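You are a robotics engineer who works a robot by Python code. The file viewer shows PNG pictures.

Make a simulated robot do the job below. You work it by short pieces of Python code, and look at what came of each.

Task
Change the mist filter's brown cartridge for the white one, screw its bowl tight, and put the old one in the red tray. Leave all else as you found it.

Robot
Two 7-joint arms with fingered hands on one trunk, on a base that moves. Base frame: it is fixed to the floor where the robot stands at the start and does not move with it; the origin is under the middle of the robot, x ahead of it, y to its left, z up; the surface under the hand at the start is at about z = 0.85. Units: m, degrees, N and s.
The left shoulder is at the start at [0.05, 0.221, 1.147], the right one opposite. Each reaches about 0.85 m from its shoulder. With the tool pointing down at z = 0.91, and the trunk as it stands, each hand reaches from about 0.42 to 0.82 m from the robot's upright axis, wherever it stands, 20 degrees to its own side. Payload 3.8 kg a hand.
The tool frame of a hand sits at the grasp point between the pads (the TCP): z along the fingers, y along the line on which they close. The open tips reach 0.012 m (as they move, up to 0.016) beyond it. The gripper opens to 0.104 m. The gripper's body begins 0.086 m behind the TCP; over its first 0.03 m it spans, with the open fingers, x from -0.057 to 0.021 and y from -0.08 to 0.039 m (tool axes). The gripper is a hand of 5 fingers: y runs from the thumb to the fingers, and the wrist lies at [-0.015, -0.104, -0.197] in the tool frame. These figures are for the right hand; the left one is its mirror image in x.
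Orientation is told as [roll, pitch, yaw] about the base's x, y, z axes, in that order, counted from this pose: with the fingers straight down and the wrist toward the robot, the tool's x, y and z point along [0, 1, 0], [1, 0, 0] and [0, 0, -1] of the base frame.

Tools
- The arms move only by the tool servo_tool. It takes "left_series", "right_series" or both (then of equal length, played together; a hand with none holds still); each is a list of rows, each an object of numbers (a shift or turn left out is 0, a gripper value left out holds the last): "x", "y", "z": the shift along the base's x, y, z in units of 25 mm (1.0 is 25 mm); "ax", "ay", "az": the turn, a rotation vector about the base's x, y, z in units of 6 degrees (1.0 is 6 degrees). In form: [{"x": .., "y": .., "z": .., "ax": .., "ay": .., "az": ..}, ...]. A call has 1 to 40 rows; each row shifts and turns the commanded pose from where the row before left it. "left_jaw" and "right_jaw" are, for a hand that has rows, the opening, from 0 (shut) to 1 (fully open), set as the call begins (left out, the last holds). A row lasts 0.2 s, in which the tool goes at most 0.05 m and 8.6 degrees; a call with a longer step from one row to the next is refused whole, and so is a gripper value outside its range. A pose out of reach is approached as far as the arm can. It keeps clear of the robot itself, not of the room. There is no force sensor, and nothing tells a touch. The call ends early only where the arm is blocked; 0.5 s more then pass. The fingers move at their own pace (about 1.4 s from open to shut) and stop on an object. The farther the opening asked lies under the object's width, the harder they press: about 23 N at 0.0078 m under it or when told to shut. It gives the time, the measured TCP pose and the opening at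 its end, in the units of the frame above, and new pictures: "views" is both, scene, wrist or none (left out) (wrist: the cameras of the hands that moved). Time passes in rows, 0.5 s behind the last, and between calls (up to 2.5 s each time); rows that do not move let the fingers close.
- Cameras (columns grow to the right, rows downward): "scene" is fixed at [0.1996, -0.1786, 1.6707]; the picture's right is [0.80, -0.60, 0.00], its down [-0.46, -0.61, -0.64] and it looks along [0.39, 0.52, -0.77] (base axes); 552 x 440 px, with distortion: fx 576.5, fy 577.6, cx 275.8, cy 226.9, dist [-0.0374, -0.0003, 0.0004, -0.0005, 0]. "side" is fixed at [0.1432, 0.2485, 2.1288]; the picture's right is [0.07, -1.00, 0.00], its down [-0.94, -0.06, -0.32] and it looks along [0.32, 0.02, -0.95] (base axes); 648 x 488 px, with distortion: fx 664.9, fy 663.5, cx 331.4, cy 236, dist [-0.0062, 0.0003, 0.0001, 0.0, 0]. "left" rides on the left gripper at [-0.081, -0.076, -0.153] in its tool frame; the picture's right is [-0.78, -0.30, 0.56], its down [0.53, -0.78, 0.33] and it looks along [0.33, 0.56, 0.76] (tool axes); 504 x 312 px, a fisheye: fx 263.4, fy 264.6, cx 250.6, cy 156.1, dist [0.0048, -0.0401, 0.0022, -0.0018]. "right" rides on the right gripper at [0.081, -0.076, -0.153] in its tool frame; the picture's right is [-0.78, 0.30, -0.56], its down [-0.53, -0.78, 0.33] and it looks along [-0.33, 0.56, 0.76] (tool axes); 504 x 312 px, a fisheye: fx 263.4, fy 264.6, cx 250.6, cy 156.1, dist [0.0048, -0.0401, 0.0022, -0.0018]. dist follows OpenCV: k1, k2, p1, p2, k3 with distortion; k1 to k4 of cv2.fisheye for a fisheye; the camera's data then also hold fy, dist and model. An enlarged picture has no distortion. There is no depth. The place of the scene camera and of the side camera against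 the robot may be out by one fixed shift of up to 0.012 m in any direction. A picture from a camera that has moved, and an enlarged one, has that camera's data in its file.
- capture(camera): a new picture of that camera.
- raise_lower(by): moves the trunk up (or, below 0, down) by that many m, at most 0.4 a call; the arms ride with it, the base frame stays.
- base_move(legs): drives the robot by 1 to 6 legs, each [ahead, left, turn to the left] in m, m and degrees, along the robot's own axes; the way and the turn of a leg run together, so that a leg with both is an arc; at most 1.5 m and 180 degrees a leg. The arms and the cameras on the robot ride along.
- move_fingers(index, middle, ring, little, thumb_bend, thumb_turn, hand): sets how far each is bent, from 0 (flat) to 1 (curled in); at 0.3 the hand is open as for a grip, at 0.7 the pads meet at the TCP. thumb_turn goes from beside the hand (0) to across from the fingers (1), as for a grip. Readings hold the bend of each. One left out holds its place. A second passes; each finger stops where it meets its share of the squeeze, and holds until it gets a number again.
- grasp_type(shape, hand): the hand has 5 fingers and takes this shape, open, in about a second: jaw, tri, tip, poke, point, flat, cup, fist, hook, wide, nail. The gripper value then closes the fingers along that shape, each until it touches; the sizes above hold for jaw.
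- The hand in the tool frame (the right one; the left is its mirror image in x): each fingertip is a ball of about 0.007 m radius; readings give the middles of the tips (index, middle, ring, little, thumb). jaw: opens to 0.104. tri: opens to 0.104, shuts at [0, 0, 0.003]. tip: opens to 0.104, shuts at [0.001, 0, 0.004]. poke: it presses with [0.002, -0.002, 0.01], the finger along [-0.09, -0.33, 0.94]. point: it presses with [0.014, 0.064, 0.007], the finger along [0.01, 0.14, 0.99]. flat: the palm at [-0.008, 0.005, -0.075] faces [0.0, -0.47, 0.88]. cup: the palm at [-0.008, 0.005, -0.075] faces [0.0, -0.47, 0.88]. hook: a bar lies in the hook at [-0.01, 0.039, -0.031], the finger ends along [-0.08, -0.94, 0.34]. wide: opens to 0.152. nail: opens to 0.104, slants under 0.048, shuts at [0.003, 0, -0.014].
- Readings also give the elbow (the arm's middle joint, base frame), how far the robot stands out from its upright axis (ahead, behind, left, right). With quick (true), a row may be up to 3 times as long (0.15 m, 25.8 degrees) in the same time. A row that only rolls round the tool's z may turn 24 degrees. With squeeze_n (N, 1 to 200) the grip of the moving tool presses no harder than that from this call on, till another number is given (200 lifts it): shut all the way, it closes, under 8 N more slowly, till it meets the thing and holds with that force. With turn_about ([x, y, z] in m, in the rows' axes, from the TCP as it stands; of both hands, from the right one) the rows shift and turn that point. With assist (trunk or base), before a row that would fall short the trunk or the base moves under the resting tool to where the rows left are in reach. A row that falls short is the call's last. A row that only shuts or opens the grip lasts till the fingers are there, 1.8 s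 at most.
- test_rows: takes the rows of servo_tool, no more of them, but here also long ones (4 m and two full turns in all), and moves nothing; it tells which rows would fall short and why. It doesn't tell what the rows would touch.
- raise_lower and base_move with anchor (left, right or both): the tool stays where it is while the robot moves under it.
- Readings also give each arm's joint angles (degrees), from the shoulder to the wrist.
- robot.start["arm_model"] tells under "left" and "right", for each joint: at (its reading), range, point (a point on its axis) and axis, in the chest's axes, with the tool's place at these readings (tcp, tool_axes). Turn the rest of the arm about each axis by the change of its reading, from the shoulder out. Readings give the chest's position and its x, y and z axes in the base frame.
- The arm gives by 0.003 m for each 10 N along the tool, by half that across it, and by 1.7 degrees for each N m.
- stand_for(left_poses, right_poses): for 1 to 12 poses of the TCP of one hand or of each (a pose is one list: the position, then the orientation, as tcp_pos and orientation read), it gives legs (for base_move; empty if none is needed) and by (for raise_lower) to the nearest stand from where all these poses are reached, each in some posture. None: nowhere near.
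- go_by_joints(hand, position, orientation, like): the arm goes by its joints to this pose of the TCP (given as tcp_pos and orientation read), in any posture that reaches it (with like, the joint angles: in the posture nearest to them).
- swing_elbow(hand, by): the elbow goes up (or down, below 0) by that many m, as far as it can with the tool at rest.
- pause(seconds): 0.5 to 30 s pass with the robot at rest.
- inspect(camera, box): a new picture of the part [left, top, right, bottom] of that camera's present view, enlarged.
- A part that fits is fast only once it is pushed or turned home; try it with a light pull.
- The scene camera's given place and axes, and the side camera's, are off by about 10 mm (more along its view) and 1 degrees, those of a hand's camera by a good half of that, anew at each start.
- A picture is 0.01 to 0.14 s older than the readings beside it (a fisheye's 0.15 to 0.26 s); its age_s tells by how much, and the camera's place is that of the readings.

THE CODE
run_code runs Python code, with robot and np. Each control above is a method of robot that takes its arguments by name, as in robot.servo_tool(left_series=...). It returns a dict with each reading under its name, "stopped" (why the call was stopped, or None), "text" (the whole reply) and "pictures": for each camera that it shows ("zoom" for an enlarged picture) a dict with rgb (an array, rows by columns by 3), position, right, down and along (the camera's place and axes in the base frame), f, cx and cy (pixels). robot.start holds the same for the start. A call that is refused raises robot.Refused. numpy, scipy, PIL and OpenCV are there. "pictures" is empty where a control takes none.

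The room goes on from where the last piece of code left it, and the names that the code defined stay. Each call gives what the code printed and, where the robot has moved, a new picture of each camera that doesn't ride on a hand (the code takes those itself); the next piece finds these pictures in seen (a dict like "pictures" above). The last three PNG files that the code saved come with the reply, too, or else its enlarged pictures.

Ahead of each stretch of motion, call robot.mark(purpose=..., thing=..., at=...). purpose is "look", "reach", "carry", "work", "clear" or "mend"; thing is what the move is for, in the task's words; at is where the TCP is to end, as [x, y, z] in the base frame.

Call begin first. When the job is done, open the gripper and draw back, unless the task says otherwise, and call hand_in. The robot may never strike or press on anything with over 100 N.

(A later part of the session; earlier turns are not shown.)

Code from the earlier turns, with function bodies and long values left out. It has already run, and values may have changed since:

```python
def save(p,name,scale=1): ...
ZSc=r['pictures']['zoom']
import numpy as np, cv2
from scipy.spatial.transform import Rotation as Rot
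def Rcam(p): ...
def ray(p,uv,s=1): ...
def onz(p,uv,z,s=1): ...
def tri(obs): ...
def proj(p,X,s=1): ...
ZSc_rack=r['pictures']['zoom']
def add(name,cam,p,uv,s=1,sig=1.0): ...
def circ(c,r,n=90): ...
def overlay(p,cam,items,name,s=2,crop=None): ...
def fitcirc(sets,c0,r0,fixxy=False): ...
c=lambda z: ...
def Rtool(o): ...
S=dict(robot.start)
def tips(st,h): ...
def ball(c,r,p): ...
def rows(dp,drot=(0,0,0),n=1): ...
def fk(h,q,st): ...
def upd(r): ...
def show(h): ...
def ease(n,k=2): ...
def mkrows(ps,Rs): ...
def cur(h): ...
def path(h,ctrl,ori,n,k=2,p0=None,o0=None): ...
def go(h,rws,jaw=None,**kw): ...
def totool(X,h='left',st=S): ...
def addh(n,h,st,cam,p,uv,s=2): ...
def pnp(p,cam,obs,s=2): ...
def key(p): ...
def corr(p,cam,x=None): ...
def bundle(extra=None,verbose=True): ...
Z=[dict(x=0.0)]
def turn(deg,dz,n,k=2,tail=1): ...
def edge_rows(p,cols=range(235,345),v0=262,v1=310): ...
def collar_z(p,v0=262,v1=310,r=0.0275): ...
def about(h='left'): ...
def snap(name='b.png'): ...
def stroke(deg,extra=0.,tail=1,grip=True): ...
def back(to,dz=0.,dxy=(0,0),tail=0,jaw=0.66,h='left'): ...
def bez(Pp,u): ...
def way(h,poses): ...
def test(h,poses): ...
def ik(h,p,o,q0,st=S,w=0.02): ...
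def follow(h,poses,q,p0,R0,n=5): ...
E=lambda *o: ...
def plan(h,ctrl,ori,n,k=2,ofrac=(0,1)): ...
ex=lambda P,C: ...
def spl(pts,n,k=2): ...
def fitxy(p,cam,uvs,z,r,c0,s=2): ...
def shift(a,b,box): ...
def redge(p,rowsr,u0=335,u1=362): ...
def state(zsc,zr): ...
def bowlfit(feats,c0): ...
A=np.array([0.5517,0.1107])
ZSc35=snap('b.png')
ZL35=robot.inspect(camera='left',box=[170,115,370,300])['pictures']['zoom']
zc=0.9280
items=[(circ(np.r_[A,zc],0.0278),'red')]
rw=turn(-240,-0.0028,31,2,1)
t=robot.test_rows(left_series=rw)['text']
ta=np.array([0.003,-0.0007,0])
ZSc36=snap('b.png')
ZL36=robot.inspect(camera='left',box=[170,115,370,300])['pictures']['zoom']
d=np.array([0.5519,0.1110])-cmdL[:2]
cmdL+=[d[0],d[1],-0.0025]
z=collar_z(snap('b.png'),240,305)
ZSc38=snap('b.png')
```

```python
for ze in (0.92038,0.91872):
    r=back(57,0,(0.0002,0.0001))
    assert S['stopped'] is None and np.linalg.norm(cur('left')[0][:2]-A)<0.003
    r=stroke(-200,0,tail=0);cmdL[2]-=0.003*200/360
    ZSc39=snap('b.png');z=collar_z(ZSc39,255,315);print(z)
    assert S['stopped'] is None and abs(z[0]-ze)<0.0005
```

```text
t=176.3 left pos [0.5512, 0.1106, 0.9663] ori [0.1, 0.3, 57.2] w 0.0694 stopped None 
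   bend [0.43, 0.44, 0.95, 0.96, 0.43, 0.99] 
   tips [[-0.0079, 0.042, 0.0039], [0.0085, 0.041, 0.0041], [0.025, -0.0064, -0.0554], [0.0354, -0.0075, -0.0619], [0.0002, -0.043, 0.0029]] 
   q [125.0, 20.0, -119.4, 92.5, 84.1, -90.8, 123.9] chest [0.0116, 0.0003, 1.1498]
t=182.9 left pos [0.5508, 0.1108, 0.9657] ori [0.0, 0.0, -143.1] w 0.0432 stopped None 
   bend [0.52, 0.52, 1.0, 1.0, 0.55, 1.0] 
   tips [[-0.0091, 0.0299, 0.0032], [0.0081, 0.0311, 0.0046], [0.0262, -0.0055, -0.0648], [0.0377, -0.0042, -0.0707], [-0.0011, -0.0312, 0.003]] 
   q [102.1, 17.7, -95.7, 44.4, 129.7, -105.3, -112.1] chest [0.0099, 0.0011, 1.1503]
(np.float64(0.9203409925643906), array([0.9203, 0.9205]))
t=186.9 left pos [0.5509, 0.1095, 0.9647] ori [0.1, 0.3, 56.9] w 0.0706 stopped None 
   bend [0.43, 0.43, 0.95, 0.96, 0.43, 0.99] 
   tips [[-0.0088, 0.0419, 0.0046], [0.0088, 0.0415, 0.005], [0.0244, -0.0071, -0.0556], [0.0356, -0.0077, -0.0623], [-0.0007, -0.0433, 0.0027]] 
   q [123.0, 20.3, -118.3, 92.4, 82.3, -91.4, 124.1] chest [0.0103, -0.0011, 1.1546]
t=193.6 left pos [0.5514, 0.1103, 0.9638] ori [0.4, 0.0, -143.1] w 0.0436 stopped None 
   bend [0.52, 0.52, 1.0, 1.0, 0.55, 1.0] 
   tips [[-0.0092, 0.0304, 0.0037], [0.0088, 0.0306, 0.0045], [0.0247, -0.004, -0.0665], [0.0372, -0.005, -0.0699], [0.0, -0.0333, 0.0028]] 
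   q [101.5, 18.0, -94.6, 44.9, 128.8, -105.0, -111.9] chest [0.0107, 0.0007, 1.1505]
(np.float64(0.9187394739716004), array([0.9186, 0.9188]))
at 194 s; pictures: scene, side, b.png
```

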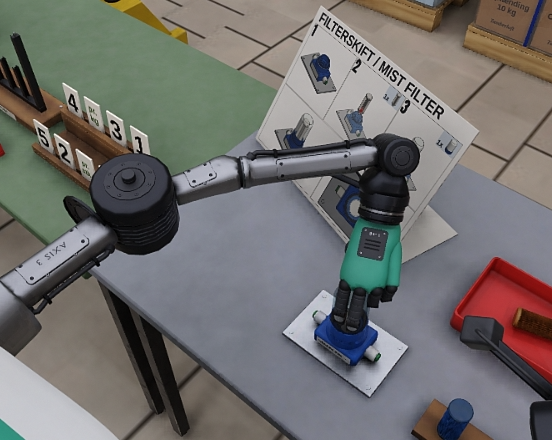

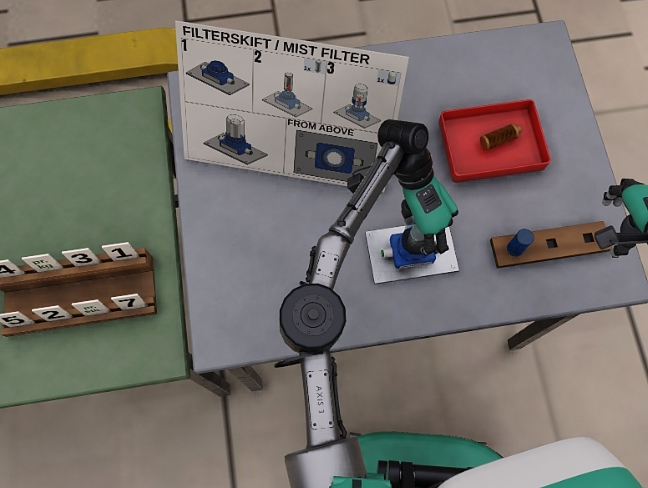

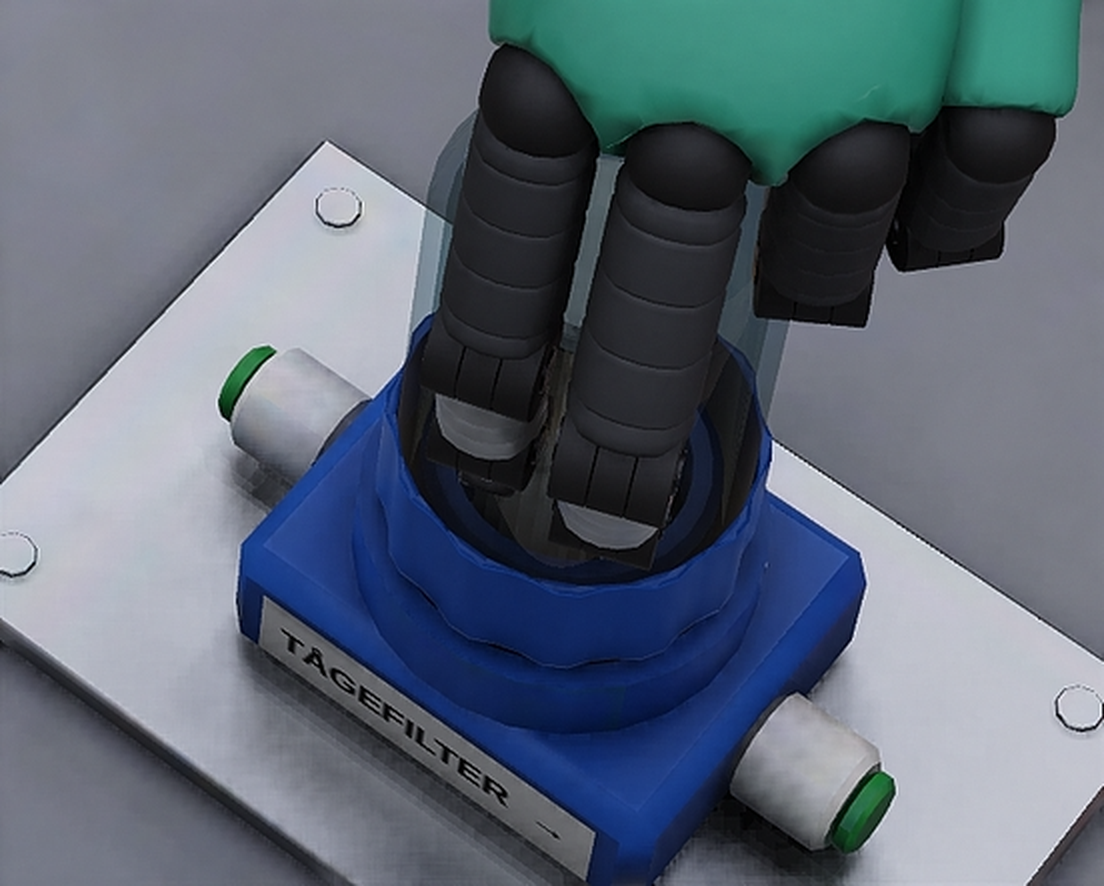

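```python
def unwrap(p,z0,r=0.0297,a0=150,a1=290):
    ang=np.radians(np.arange(a0,a1,0.25));hs=np.linspace(0.003,-0.026,120)
    X=np.array([[A[0]+r*np.cos(a),A[1]+r*np.sin(a),z0+h] for h in hs for a in ang]);uv=proj(corr(p,'scene'),X).reshape(len(hs),len(ang),2).astype(np.float32)
    return cv2.remap(p['rgb'],uv[...,0],uv[...,1],cv2.INTER_CUBIC)
def stack(ps,name):
    im=np.vstack([unwrap(p,z) for p,z in ps]).astype(float);im=np.clip(im*1.6,0,255).astype(np.uint8);save(im,name,2)
r=back(57,0,(0.0002,0.0003),tail=0)
assert S['stopped'] is None and np.linalg.norm(cur('left')[0][:2]-A)<0.003
st=[3,6]+[8.3]*14+[7,6,5,4,3]
rw=[dict(az=-a/6,z=-0.003*a/360/.025) for a in st];print(sum(st))
r=go('left',Z+rw+Z*2,jaw=0.);S40=dict(S)
ZSc40=snap('b.png');print(collar_z(ZSc40))
ZL40=robot.inspect(camera='left',box=[170,115,370,300])['pictures']['zoom'];save(ZL40,'a.png',2)
stack([(ZSc,0.9176),(ZSc39,0.9187),(ZSc40,0.9176)],'c.png')
```

```text
t=197.5 left pos [0.5533, 0.111, 0.965] ori [0.1, 0.2, 57.1] w 0.0708 stopped None 
   bend [0.43, 0.43, 0.95, 0.96, 0.43, 0.99] 
   tips [[-0.009, 0.0417, 0.0041], [0.0075, 0.0427, 0.0044], [0.0253, -0.0071, -0.0553], [0.0368, -0.0082, -0.0625], [-0.0001, -0.0431, 0.003]] 
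   q [121.9, 21.1, -116.4, 92.4, 81.1, -93.0, 123.8] chest [0.0124, -0.0009, 1.1514]
150.20000000000002
t=203.1 left pos [0.5509, 0.1107, 0.9628] ori [0.2, 0.0, -92.8] w 0.0431 stopped None 
   bend [0.52, 0.52, 1.0, 1.0, 0.55, 0.99] 
   tips [[-0.0096, 0.0304, 0.004], [0.0084, 0.0291, 0.0045], [0.0253, -0.004, -0.0652], [0.0374, -0.0064, -0.0718], [-0.0021, -0.0337, 0.0028]] 
   q [103.4, 40.3, -96.6, 77.5, 127.1, -68.4, -62.9] chest [0.0101, -0.0007, 1.1551]
(np.float64(0.9175890972701718), array([0.9175, 0.9177]))
at 203 s; pictures: scene, side, b.png, a.png, c.png
```

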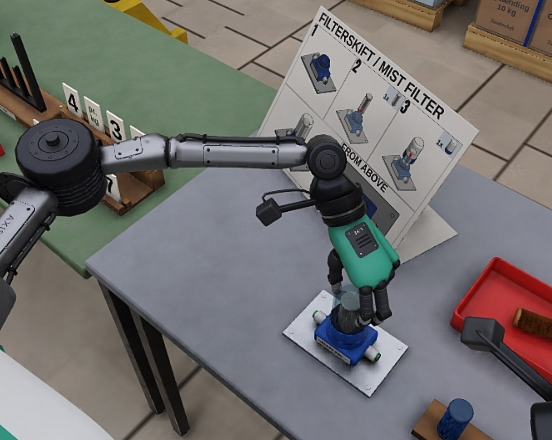

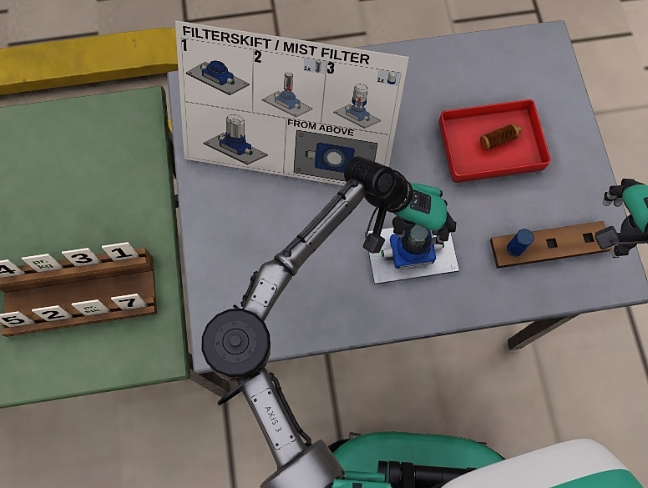

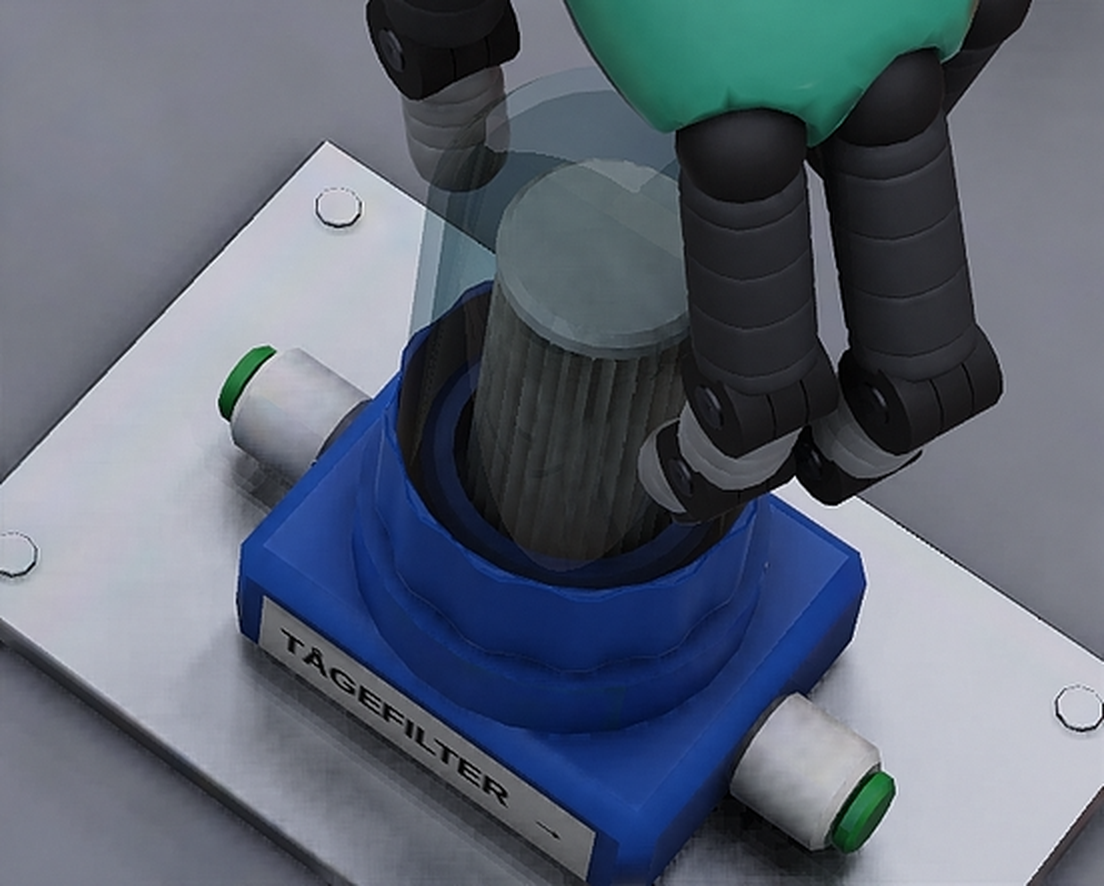

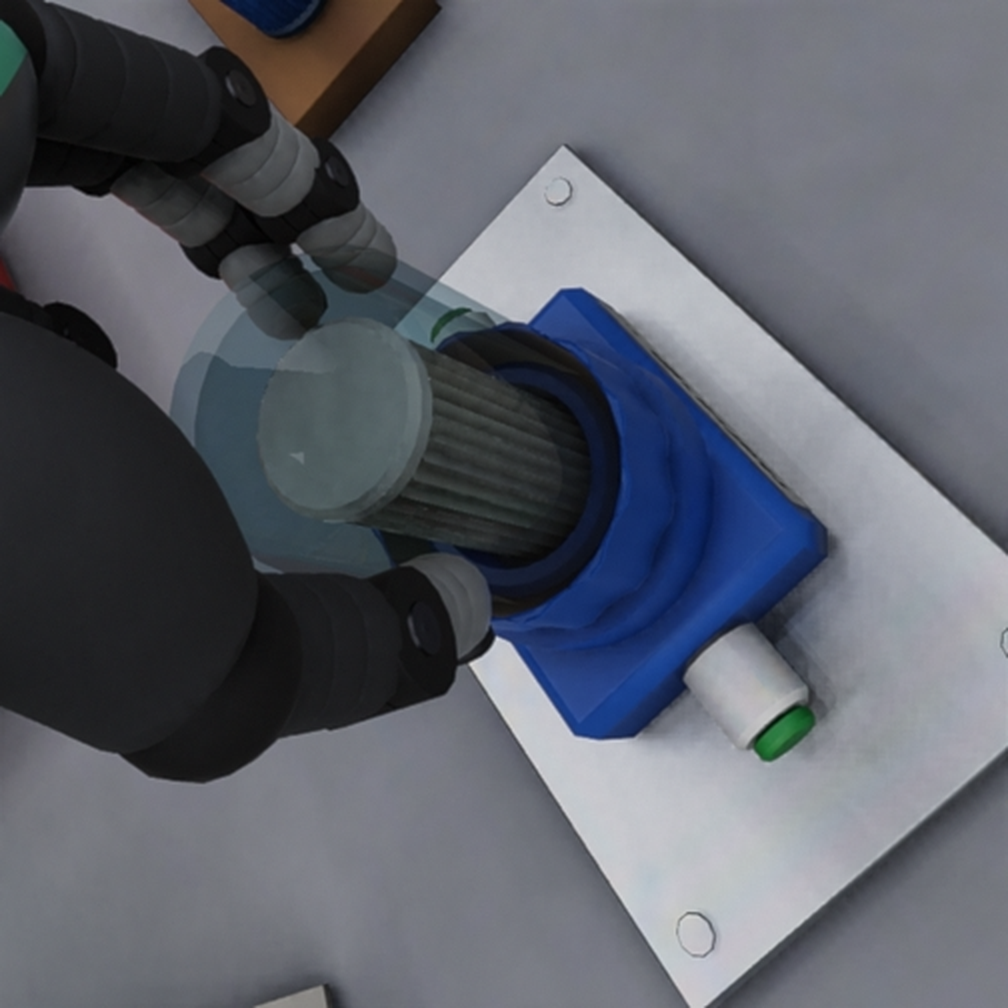

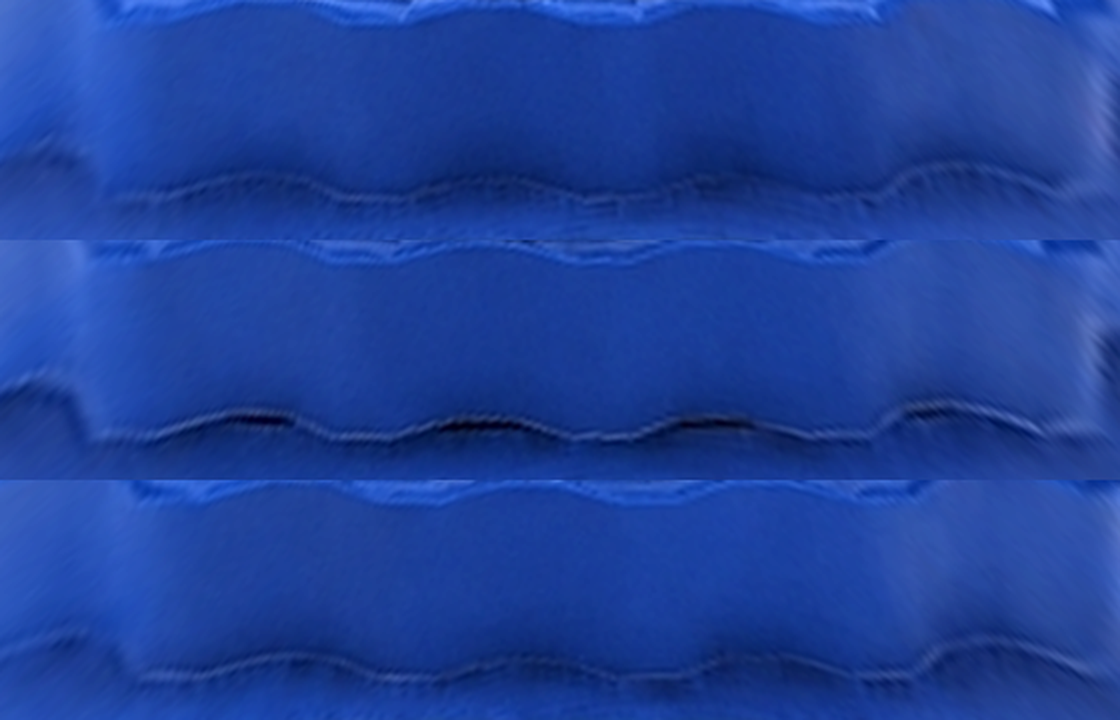

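```python
r=go('left',[dict(az=-a/6) for a in (2.5,3,2.5,2)]+Z*2)
ZSc41=snap('b.png');print(collar_z(ZSc41))
ZL41=robot.inspect(camera='left',box=[170,115,370,300])['pictures']['zoom'];save(ZL41,'a.png',2)
stack([(ZSc,0.9176),(ZSc40,0.9176),(ZSc41,0.9176)],'c.png')
def rotdiff(a,b):
    ua=unwrap(a,0.9176)[...,1].astype(np.float32);ub=unwrap(b,0.9176)[...,1].astype(np.float32)
    hp=lambda u:u-cv2.GaussianBlur(u,(0,0),6)
    res=cv2.matchTemplate(hp(ub)[72:110,20:540],hp(ua)[72:110,80:480],cv2.TM_CCOEFF_NORMED)[0];return (res.argmax()-60)*0.25,res.max()
print(rotdiff(ZSc40,ZSc41))
```

```text
t=204.6 left pos [0.5512, 0.1108, 0.9627] ori [0.4, -0.1, -102.3] w 0.0434 stopped None 
   bend [0.52, 0.52, 1.0, 1.0, 0.55, 0.99] 
   tips [[-0.0079, 0.0306, 0.0041], [0.0084, 0.0301, 0.004], [0.0253, -0.004, -0.0652], [0.0374, -0.0064, -0.0718], [-0.0038, -0.0321, 0.0029]] 
   q [101.7, 36.8, -94.3, 71.6, 128.6, -75.5, -72.6] chest [0.0102, -0.0005, 1.1551]
(np.float64(0.9175522847095177), array([0.9175, 0.9176]))
(np.float64(-5.25), np.float32(0.56773996))
at 205 s; pictures: scene, side, b.png, a.png, c.png
```

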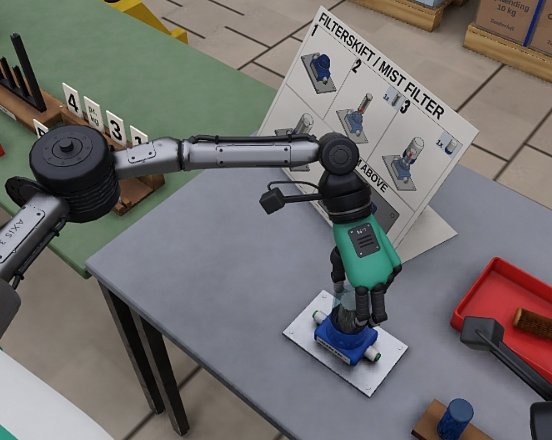

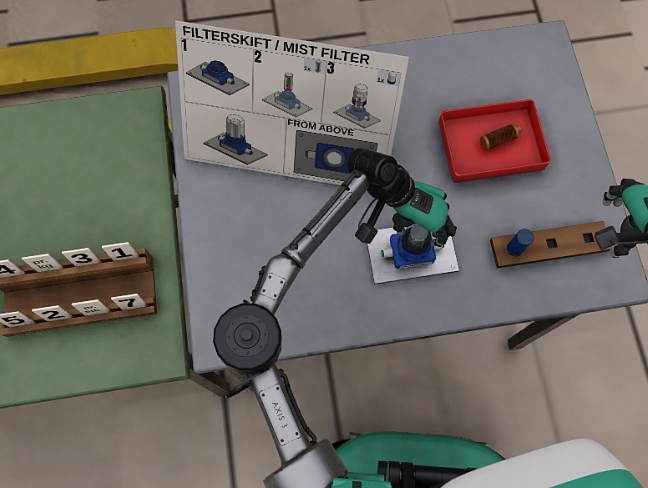

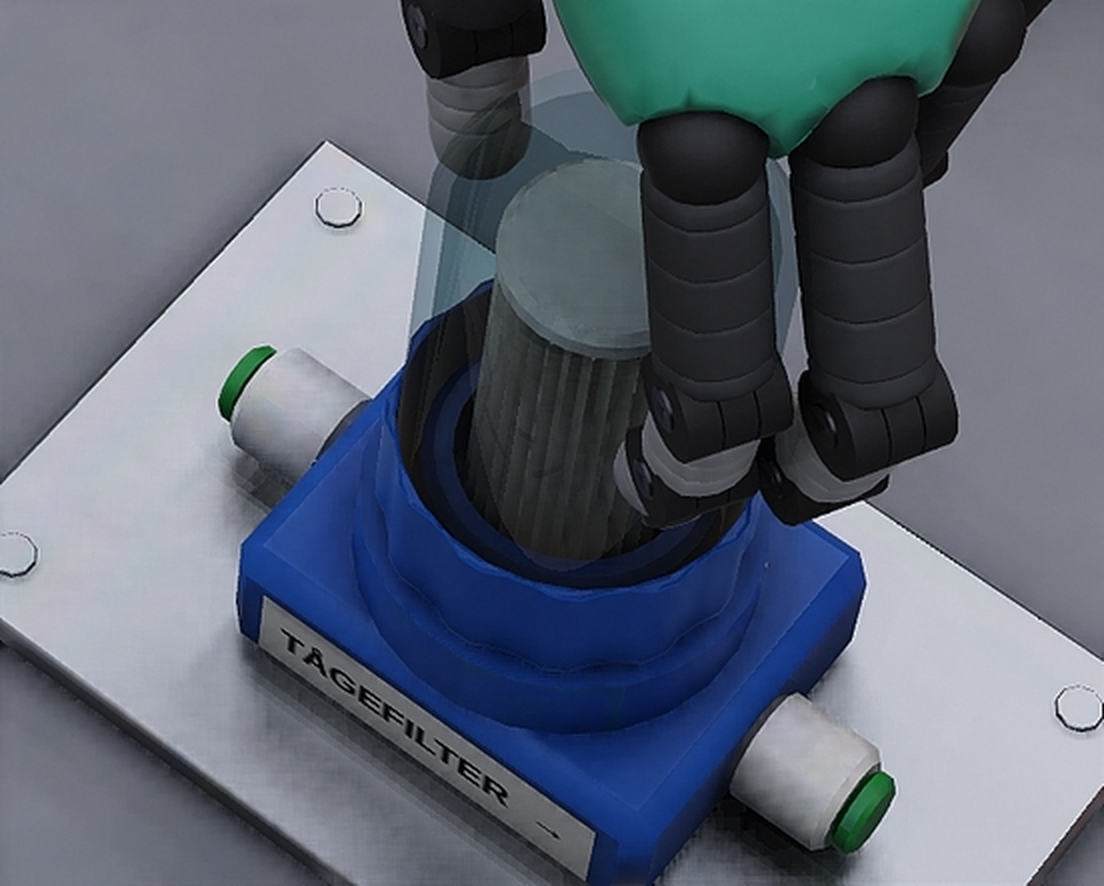

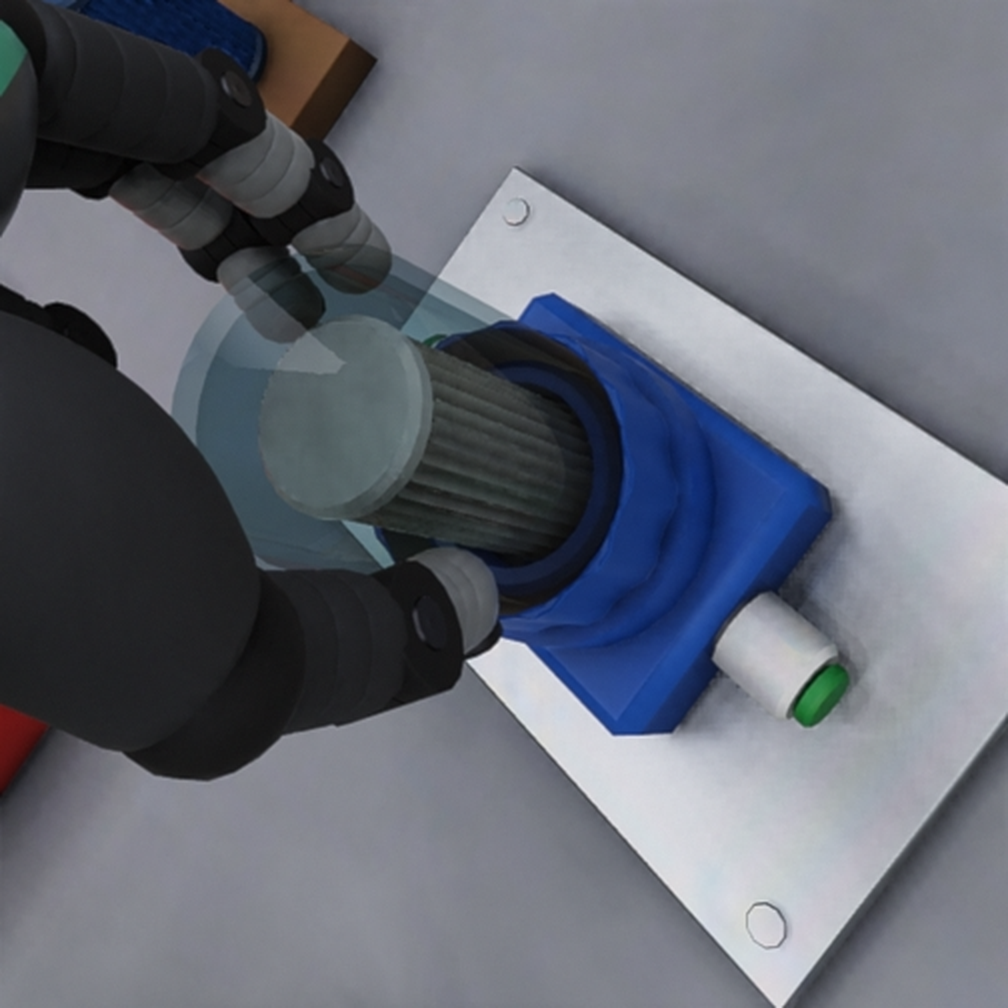

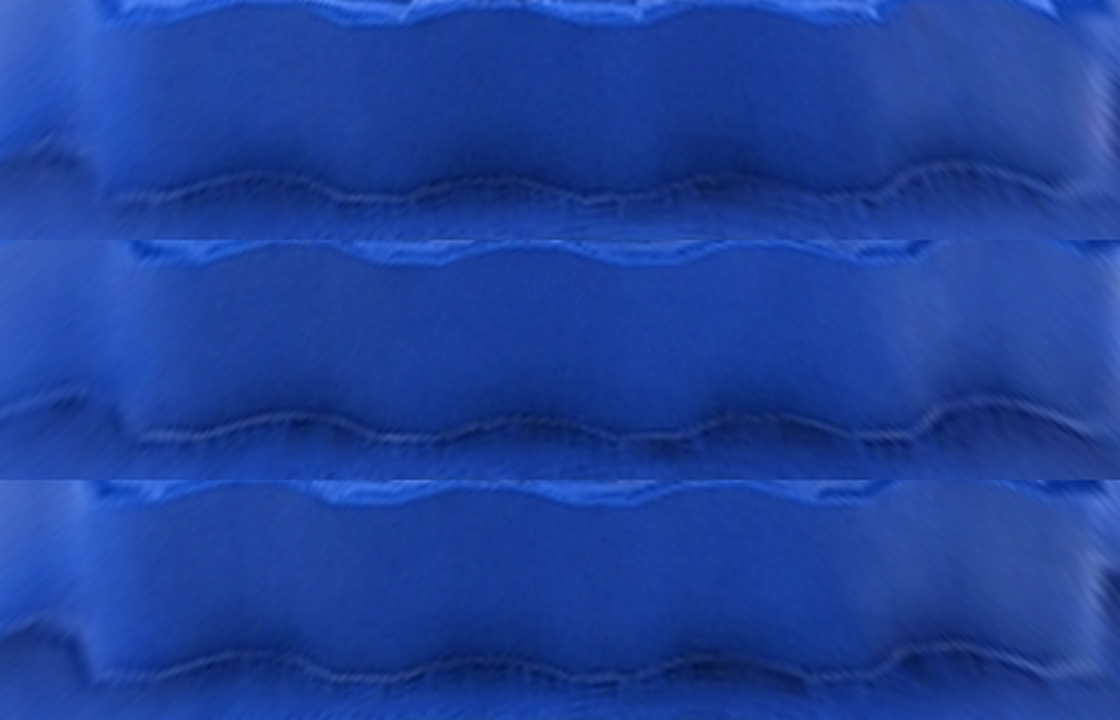

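```python
r=go('left',[dict(az=-a/6) for a in (3,3.5,3.5,2)]+Z*2)
ZSc42=snap('b.png');print(collar_z(ZSc42))
ZL42=robot.inspect(camera='left',box=[170,115,370,300])['pictures']['zoom'];save(ZL42,'a.png',2)
stack([(ZSc,0.9176),(ZSc41,0.9176),(ZSc42,0.9176)],'c.png')
print(rotdiff(ZSc41,ZSc42),rotdiff(ZSc40,ZSc42))
```

```text
t=205.9 left pos [0.5533, 0.1093, 0.9628] ori [0.2, -0.2, -112.9] w 0.0435 stopped None 
   bend [0.51, 0.53, 1.0, 1.0, 0.55, 0.96] 
   tips [[-0.0068, 0.0314, 0.0036], [0.0097, 0.0294, 0.0041], [0.0253, -0.004, -0.0652], [0.0374, -0.0064, -0.0718], [-0.0102, -0.0318, 0.0029]] 
   q [101.8, 31.7, -94.7, 63.6, 131.0, -83.7, -83.6] chest [0.0085, -0.0002, 1.153]
(np.float64(0.9175083596211844), array([0.9174, 0.9176]))
(np.float64(0.0), np.float32(0.8777874)) (np.float64(-5.25), np.float32(0.53120404))
at 206 s; pictures: scene, side, b.png, a.png, c.png
```

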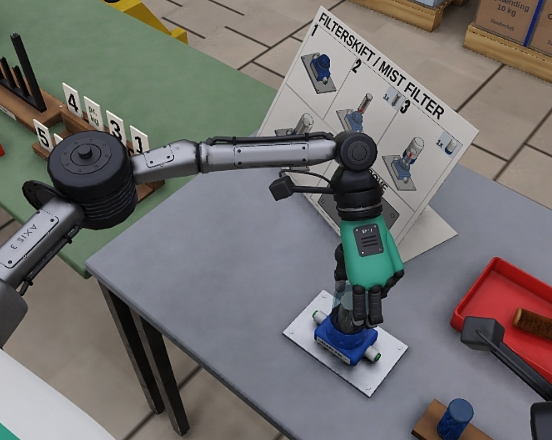

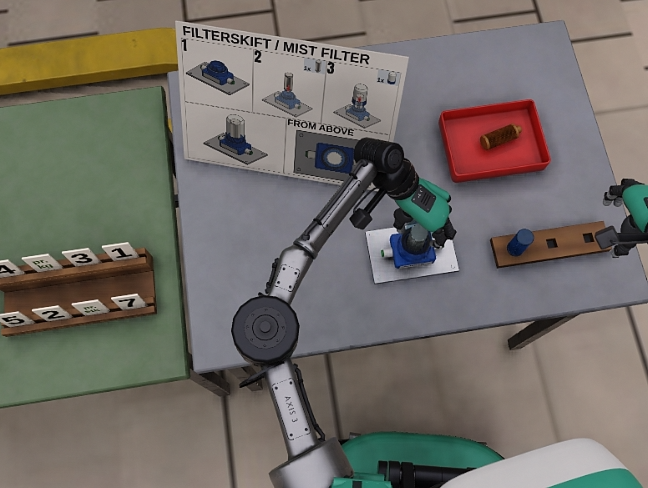

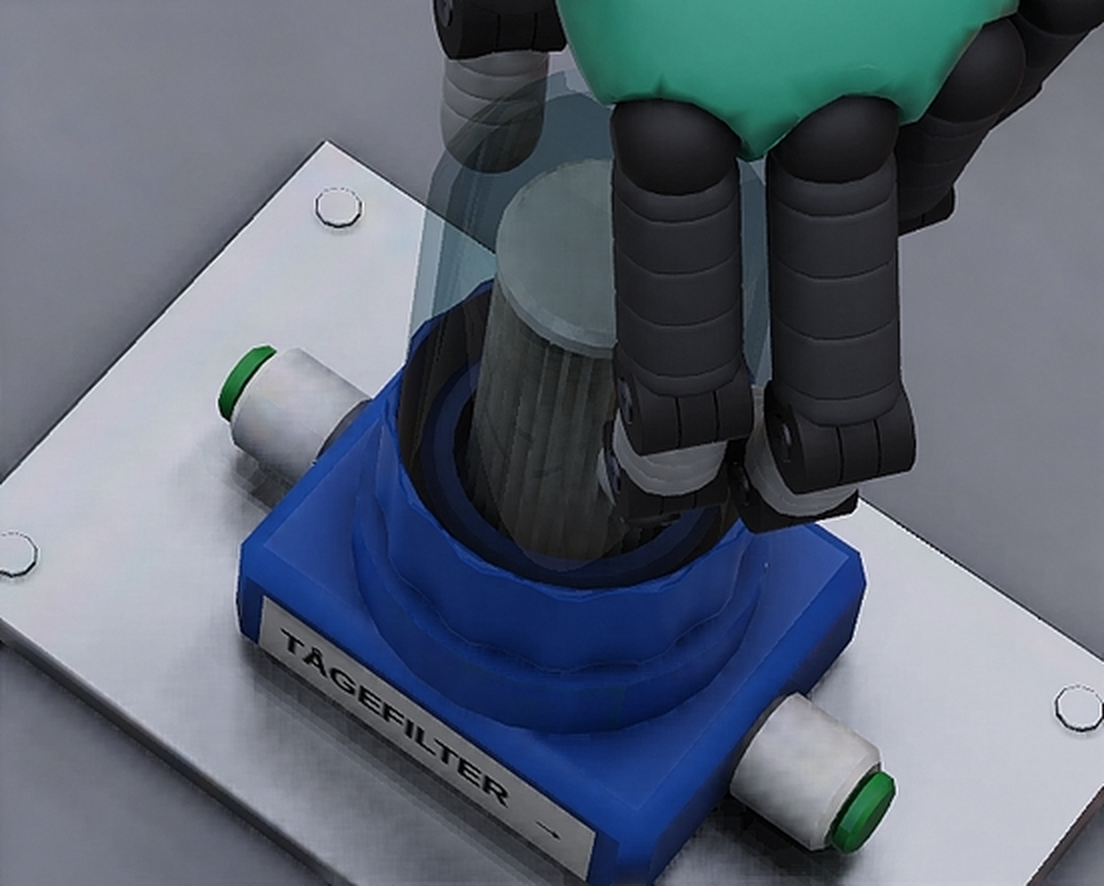

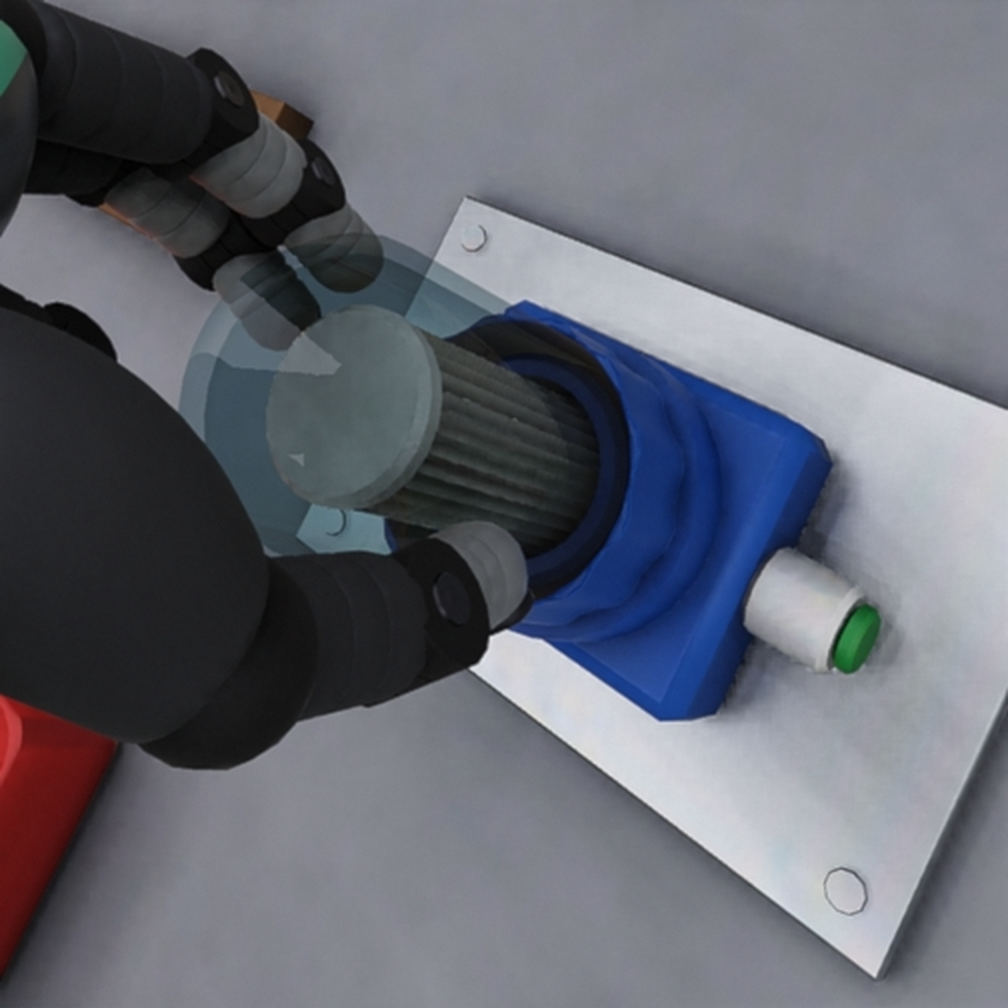

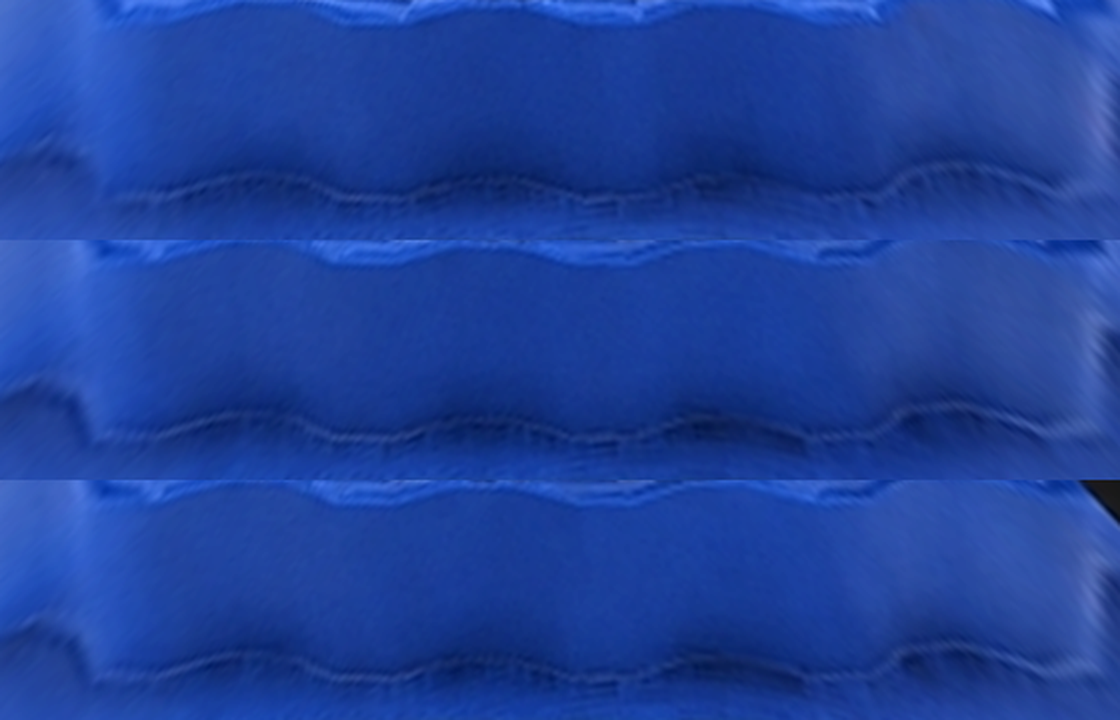

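```python
p0=cur('left')[0];LP=np.array([0.47,0.32,1.12])
ps=spl([p0,p0+[0,0,0.045],[0.542,0.135,1.055],[0.505,0.23,1.10],LP],14,3)
y0=S['left_orientation'][2];yw=np.r_[y0,y0,y0+ease(13,2)*(-25-y0)]
rw=mkrows(ps,[Rot.from_euler('z',y,degrees=True) for y in yw]);print(np.diff(yw).max(),np.linalg.norm(np.diff(ps,axis=0),axis=1).max())
t=robot.test_rows(left_series=rw)['text'];print(t);assert t.startswith('every')
robot.mark(purpose='clear',thing="the mist filter's bowl",at=LP.tolist())
r=go('left',Z+rw+Z,jaw=0.85)
ZSc43=snap('b.png');print(collar_z(ZSc43),collar_z(ZSc),rotdiff(ZSc42,ZSc43))
ZS43=robot.inspect(camera='side',box=[350,90,630,300])['pictures']['zoom'];save(ZS43,'a.png',2)
s0=robot.start['pictures']['side'];s1=robot.capture(camera='side')['pictures']['side']
for n,b in {'tray corner':(436,100,470,125),'tray corner2':(445,165,480,190),'rack':(485,228,512,272),'plate':(362,222,385,287),'board':(178,25,400,110),'cards':(20,245,150,330)}.items(): print(n,shift(s0,s1,b))
z=robot.inspect(camera='scene',box=[400,350,512,440])['pictures']['zoom'];print('blue',shift(ZSc_rack,z,(225,225,370,400)))
```

```text
7.990909090909099 0.028390276723721804
every row is in reach
left fingertips at the last pose, as now bent (base frame): [[0.493, 0.302, 1.115], [0.499, 0.318, 1.115], [0.477, 0.346, 1.184], [0.481, 0.357, 1.19], [0.437, 0.327, 1.116]]
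t=210.3 left pos [0.4672, 0.3231, 1.1187] ori [0.0, -0.2, -26.9] w 0.0877 stopped None 
   bend [0.36, 0.36, 0.95, 0.96, 0.36, 0.98] 
   tips [[-0.0092, 0.0505, 0.0038], [0.0091, 0.0505, 0.0039], [0.0249, -0.0065, -0.0565], [0.0362, -0.0089, -0.0623], [0.0005, -0.0524, 0.0034]] 
   q [128.6, 82.7, -94.0, 109.8, 101.6, -76.2, 2.6] chest [0.0109, -0.0011, 1.1541]
(np.float64(0.9175576295806099), array([0.9174, 0.9177])) (np.float64(0.9175971685653475), array([0.9175, 0.9176])) (np.float64(0.0), np.float32(0.77371424))
tray corner (array([-0.02, -0.06]), 1.0)
tray corner2 (array([-0.06,  0.03]), 0.99)
rack (array([ 0.04, -0.06]), 0.99)
plate (array([0.01, 0.01]), 1.0)
board (array([0., 0.]), 1.0)
cards (array([-0.02, -0.  ]), 1.0)
blue (array([ 0.01, -0.  ]), 1.0)
at 210 s; pictures: scene, side, b.png, a.png
```

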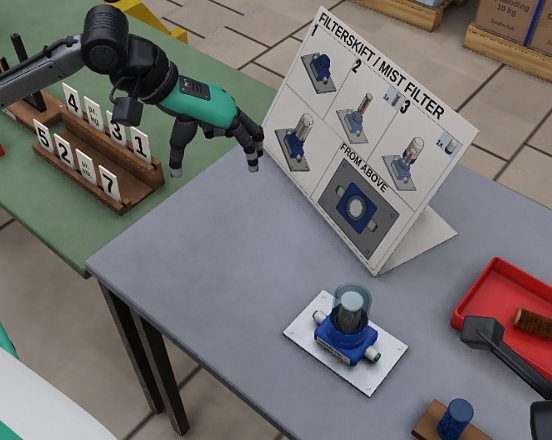

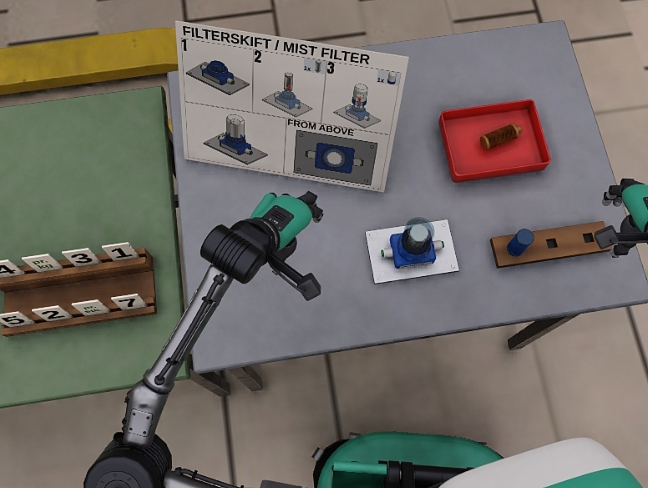

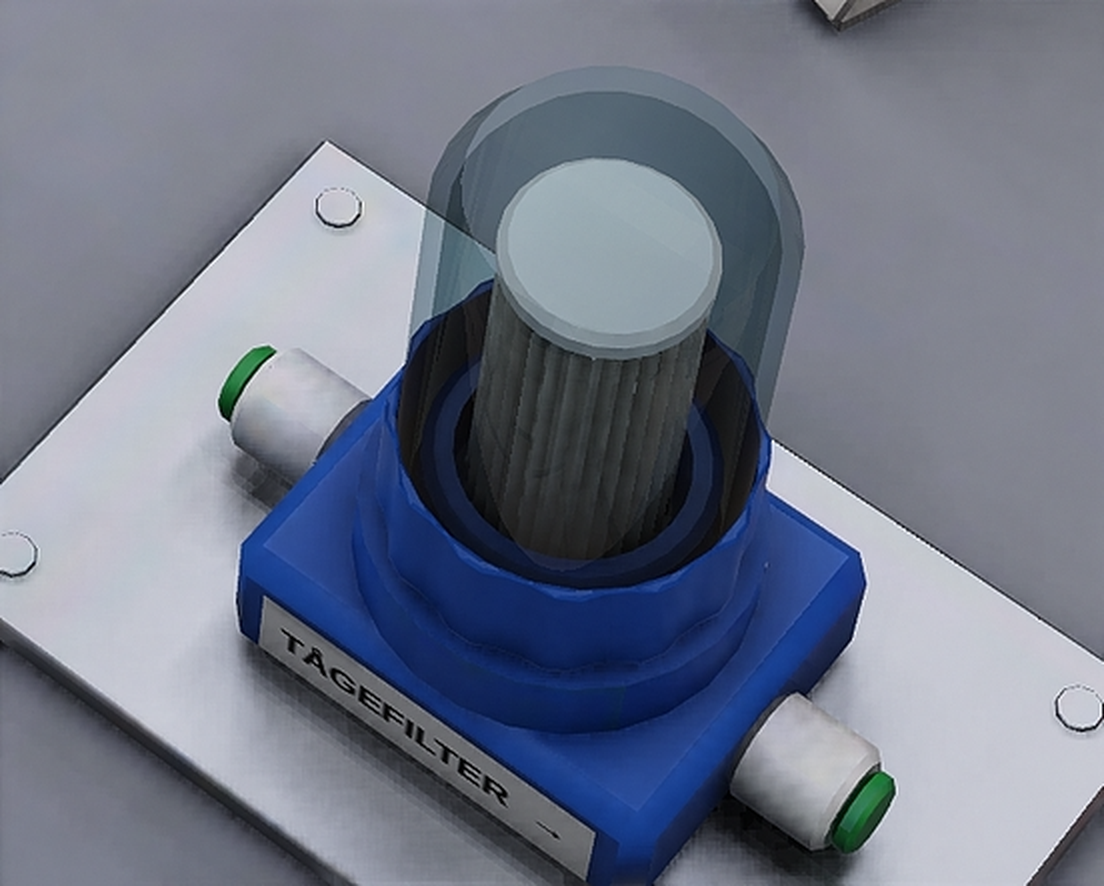

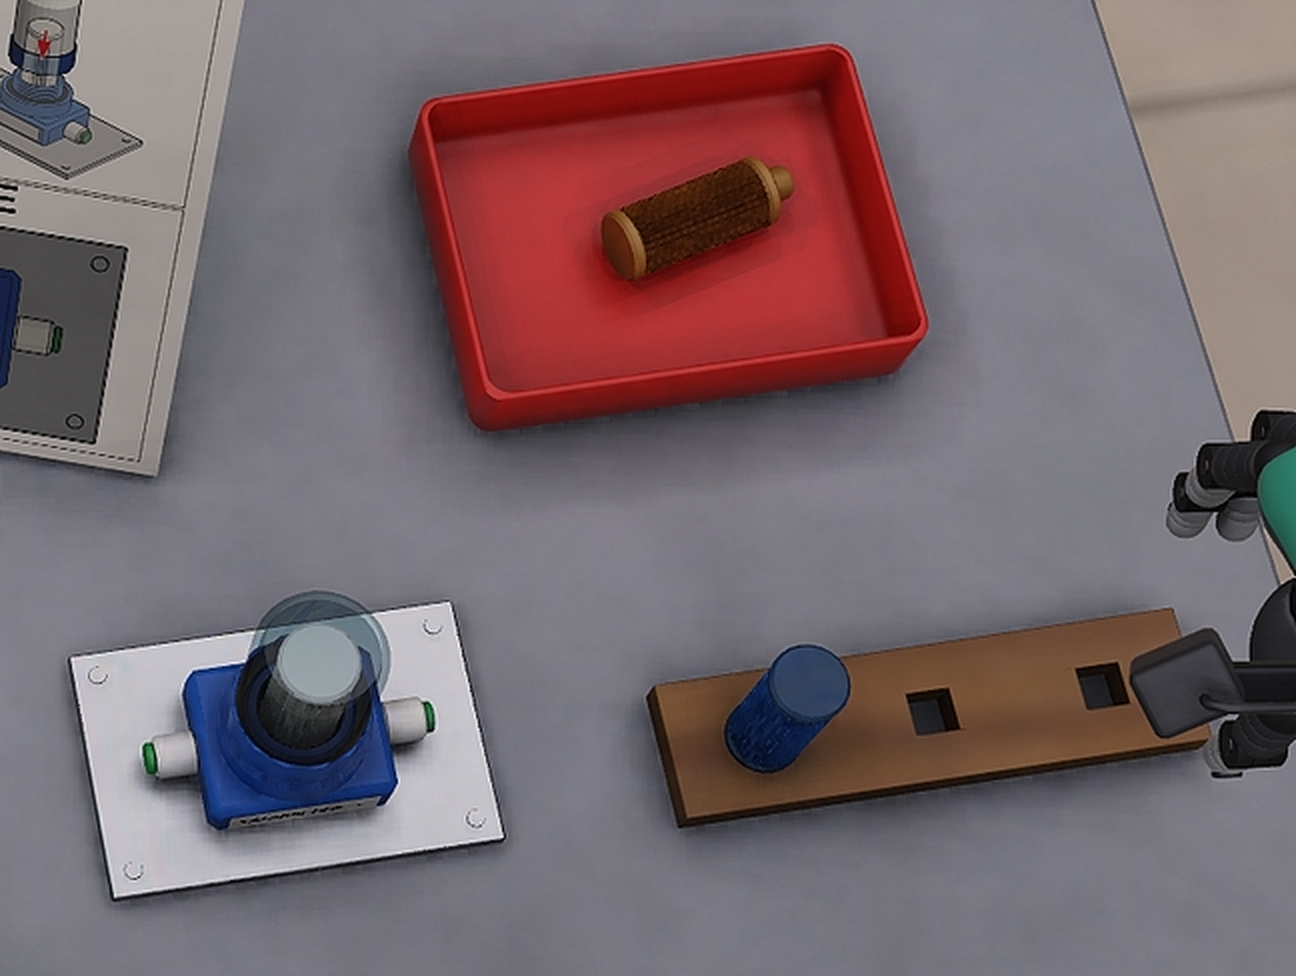

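Request:
hand_in()

```text
Handed in.
```

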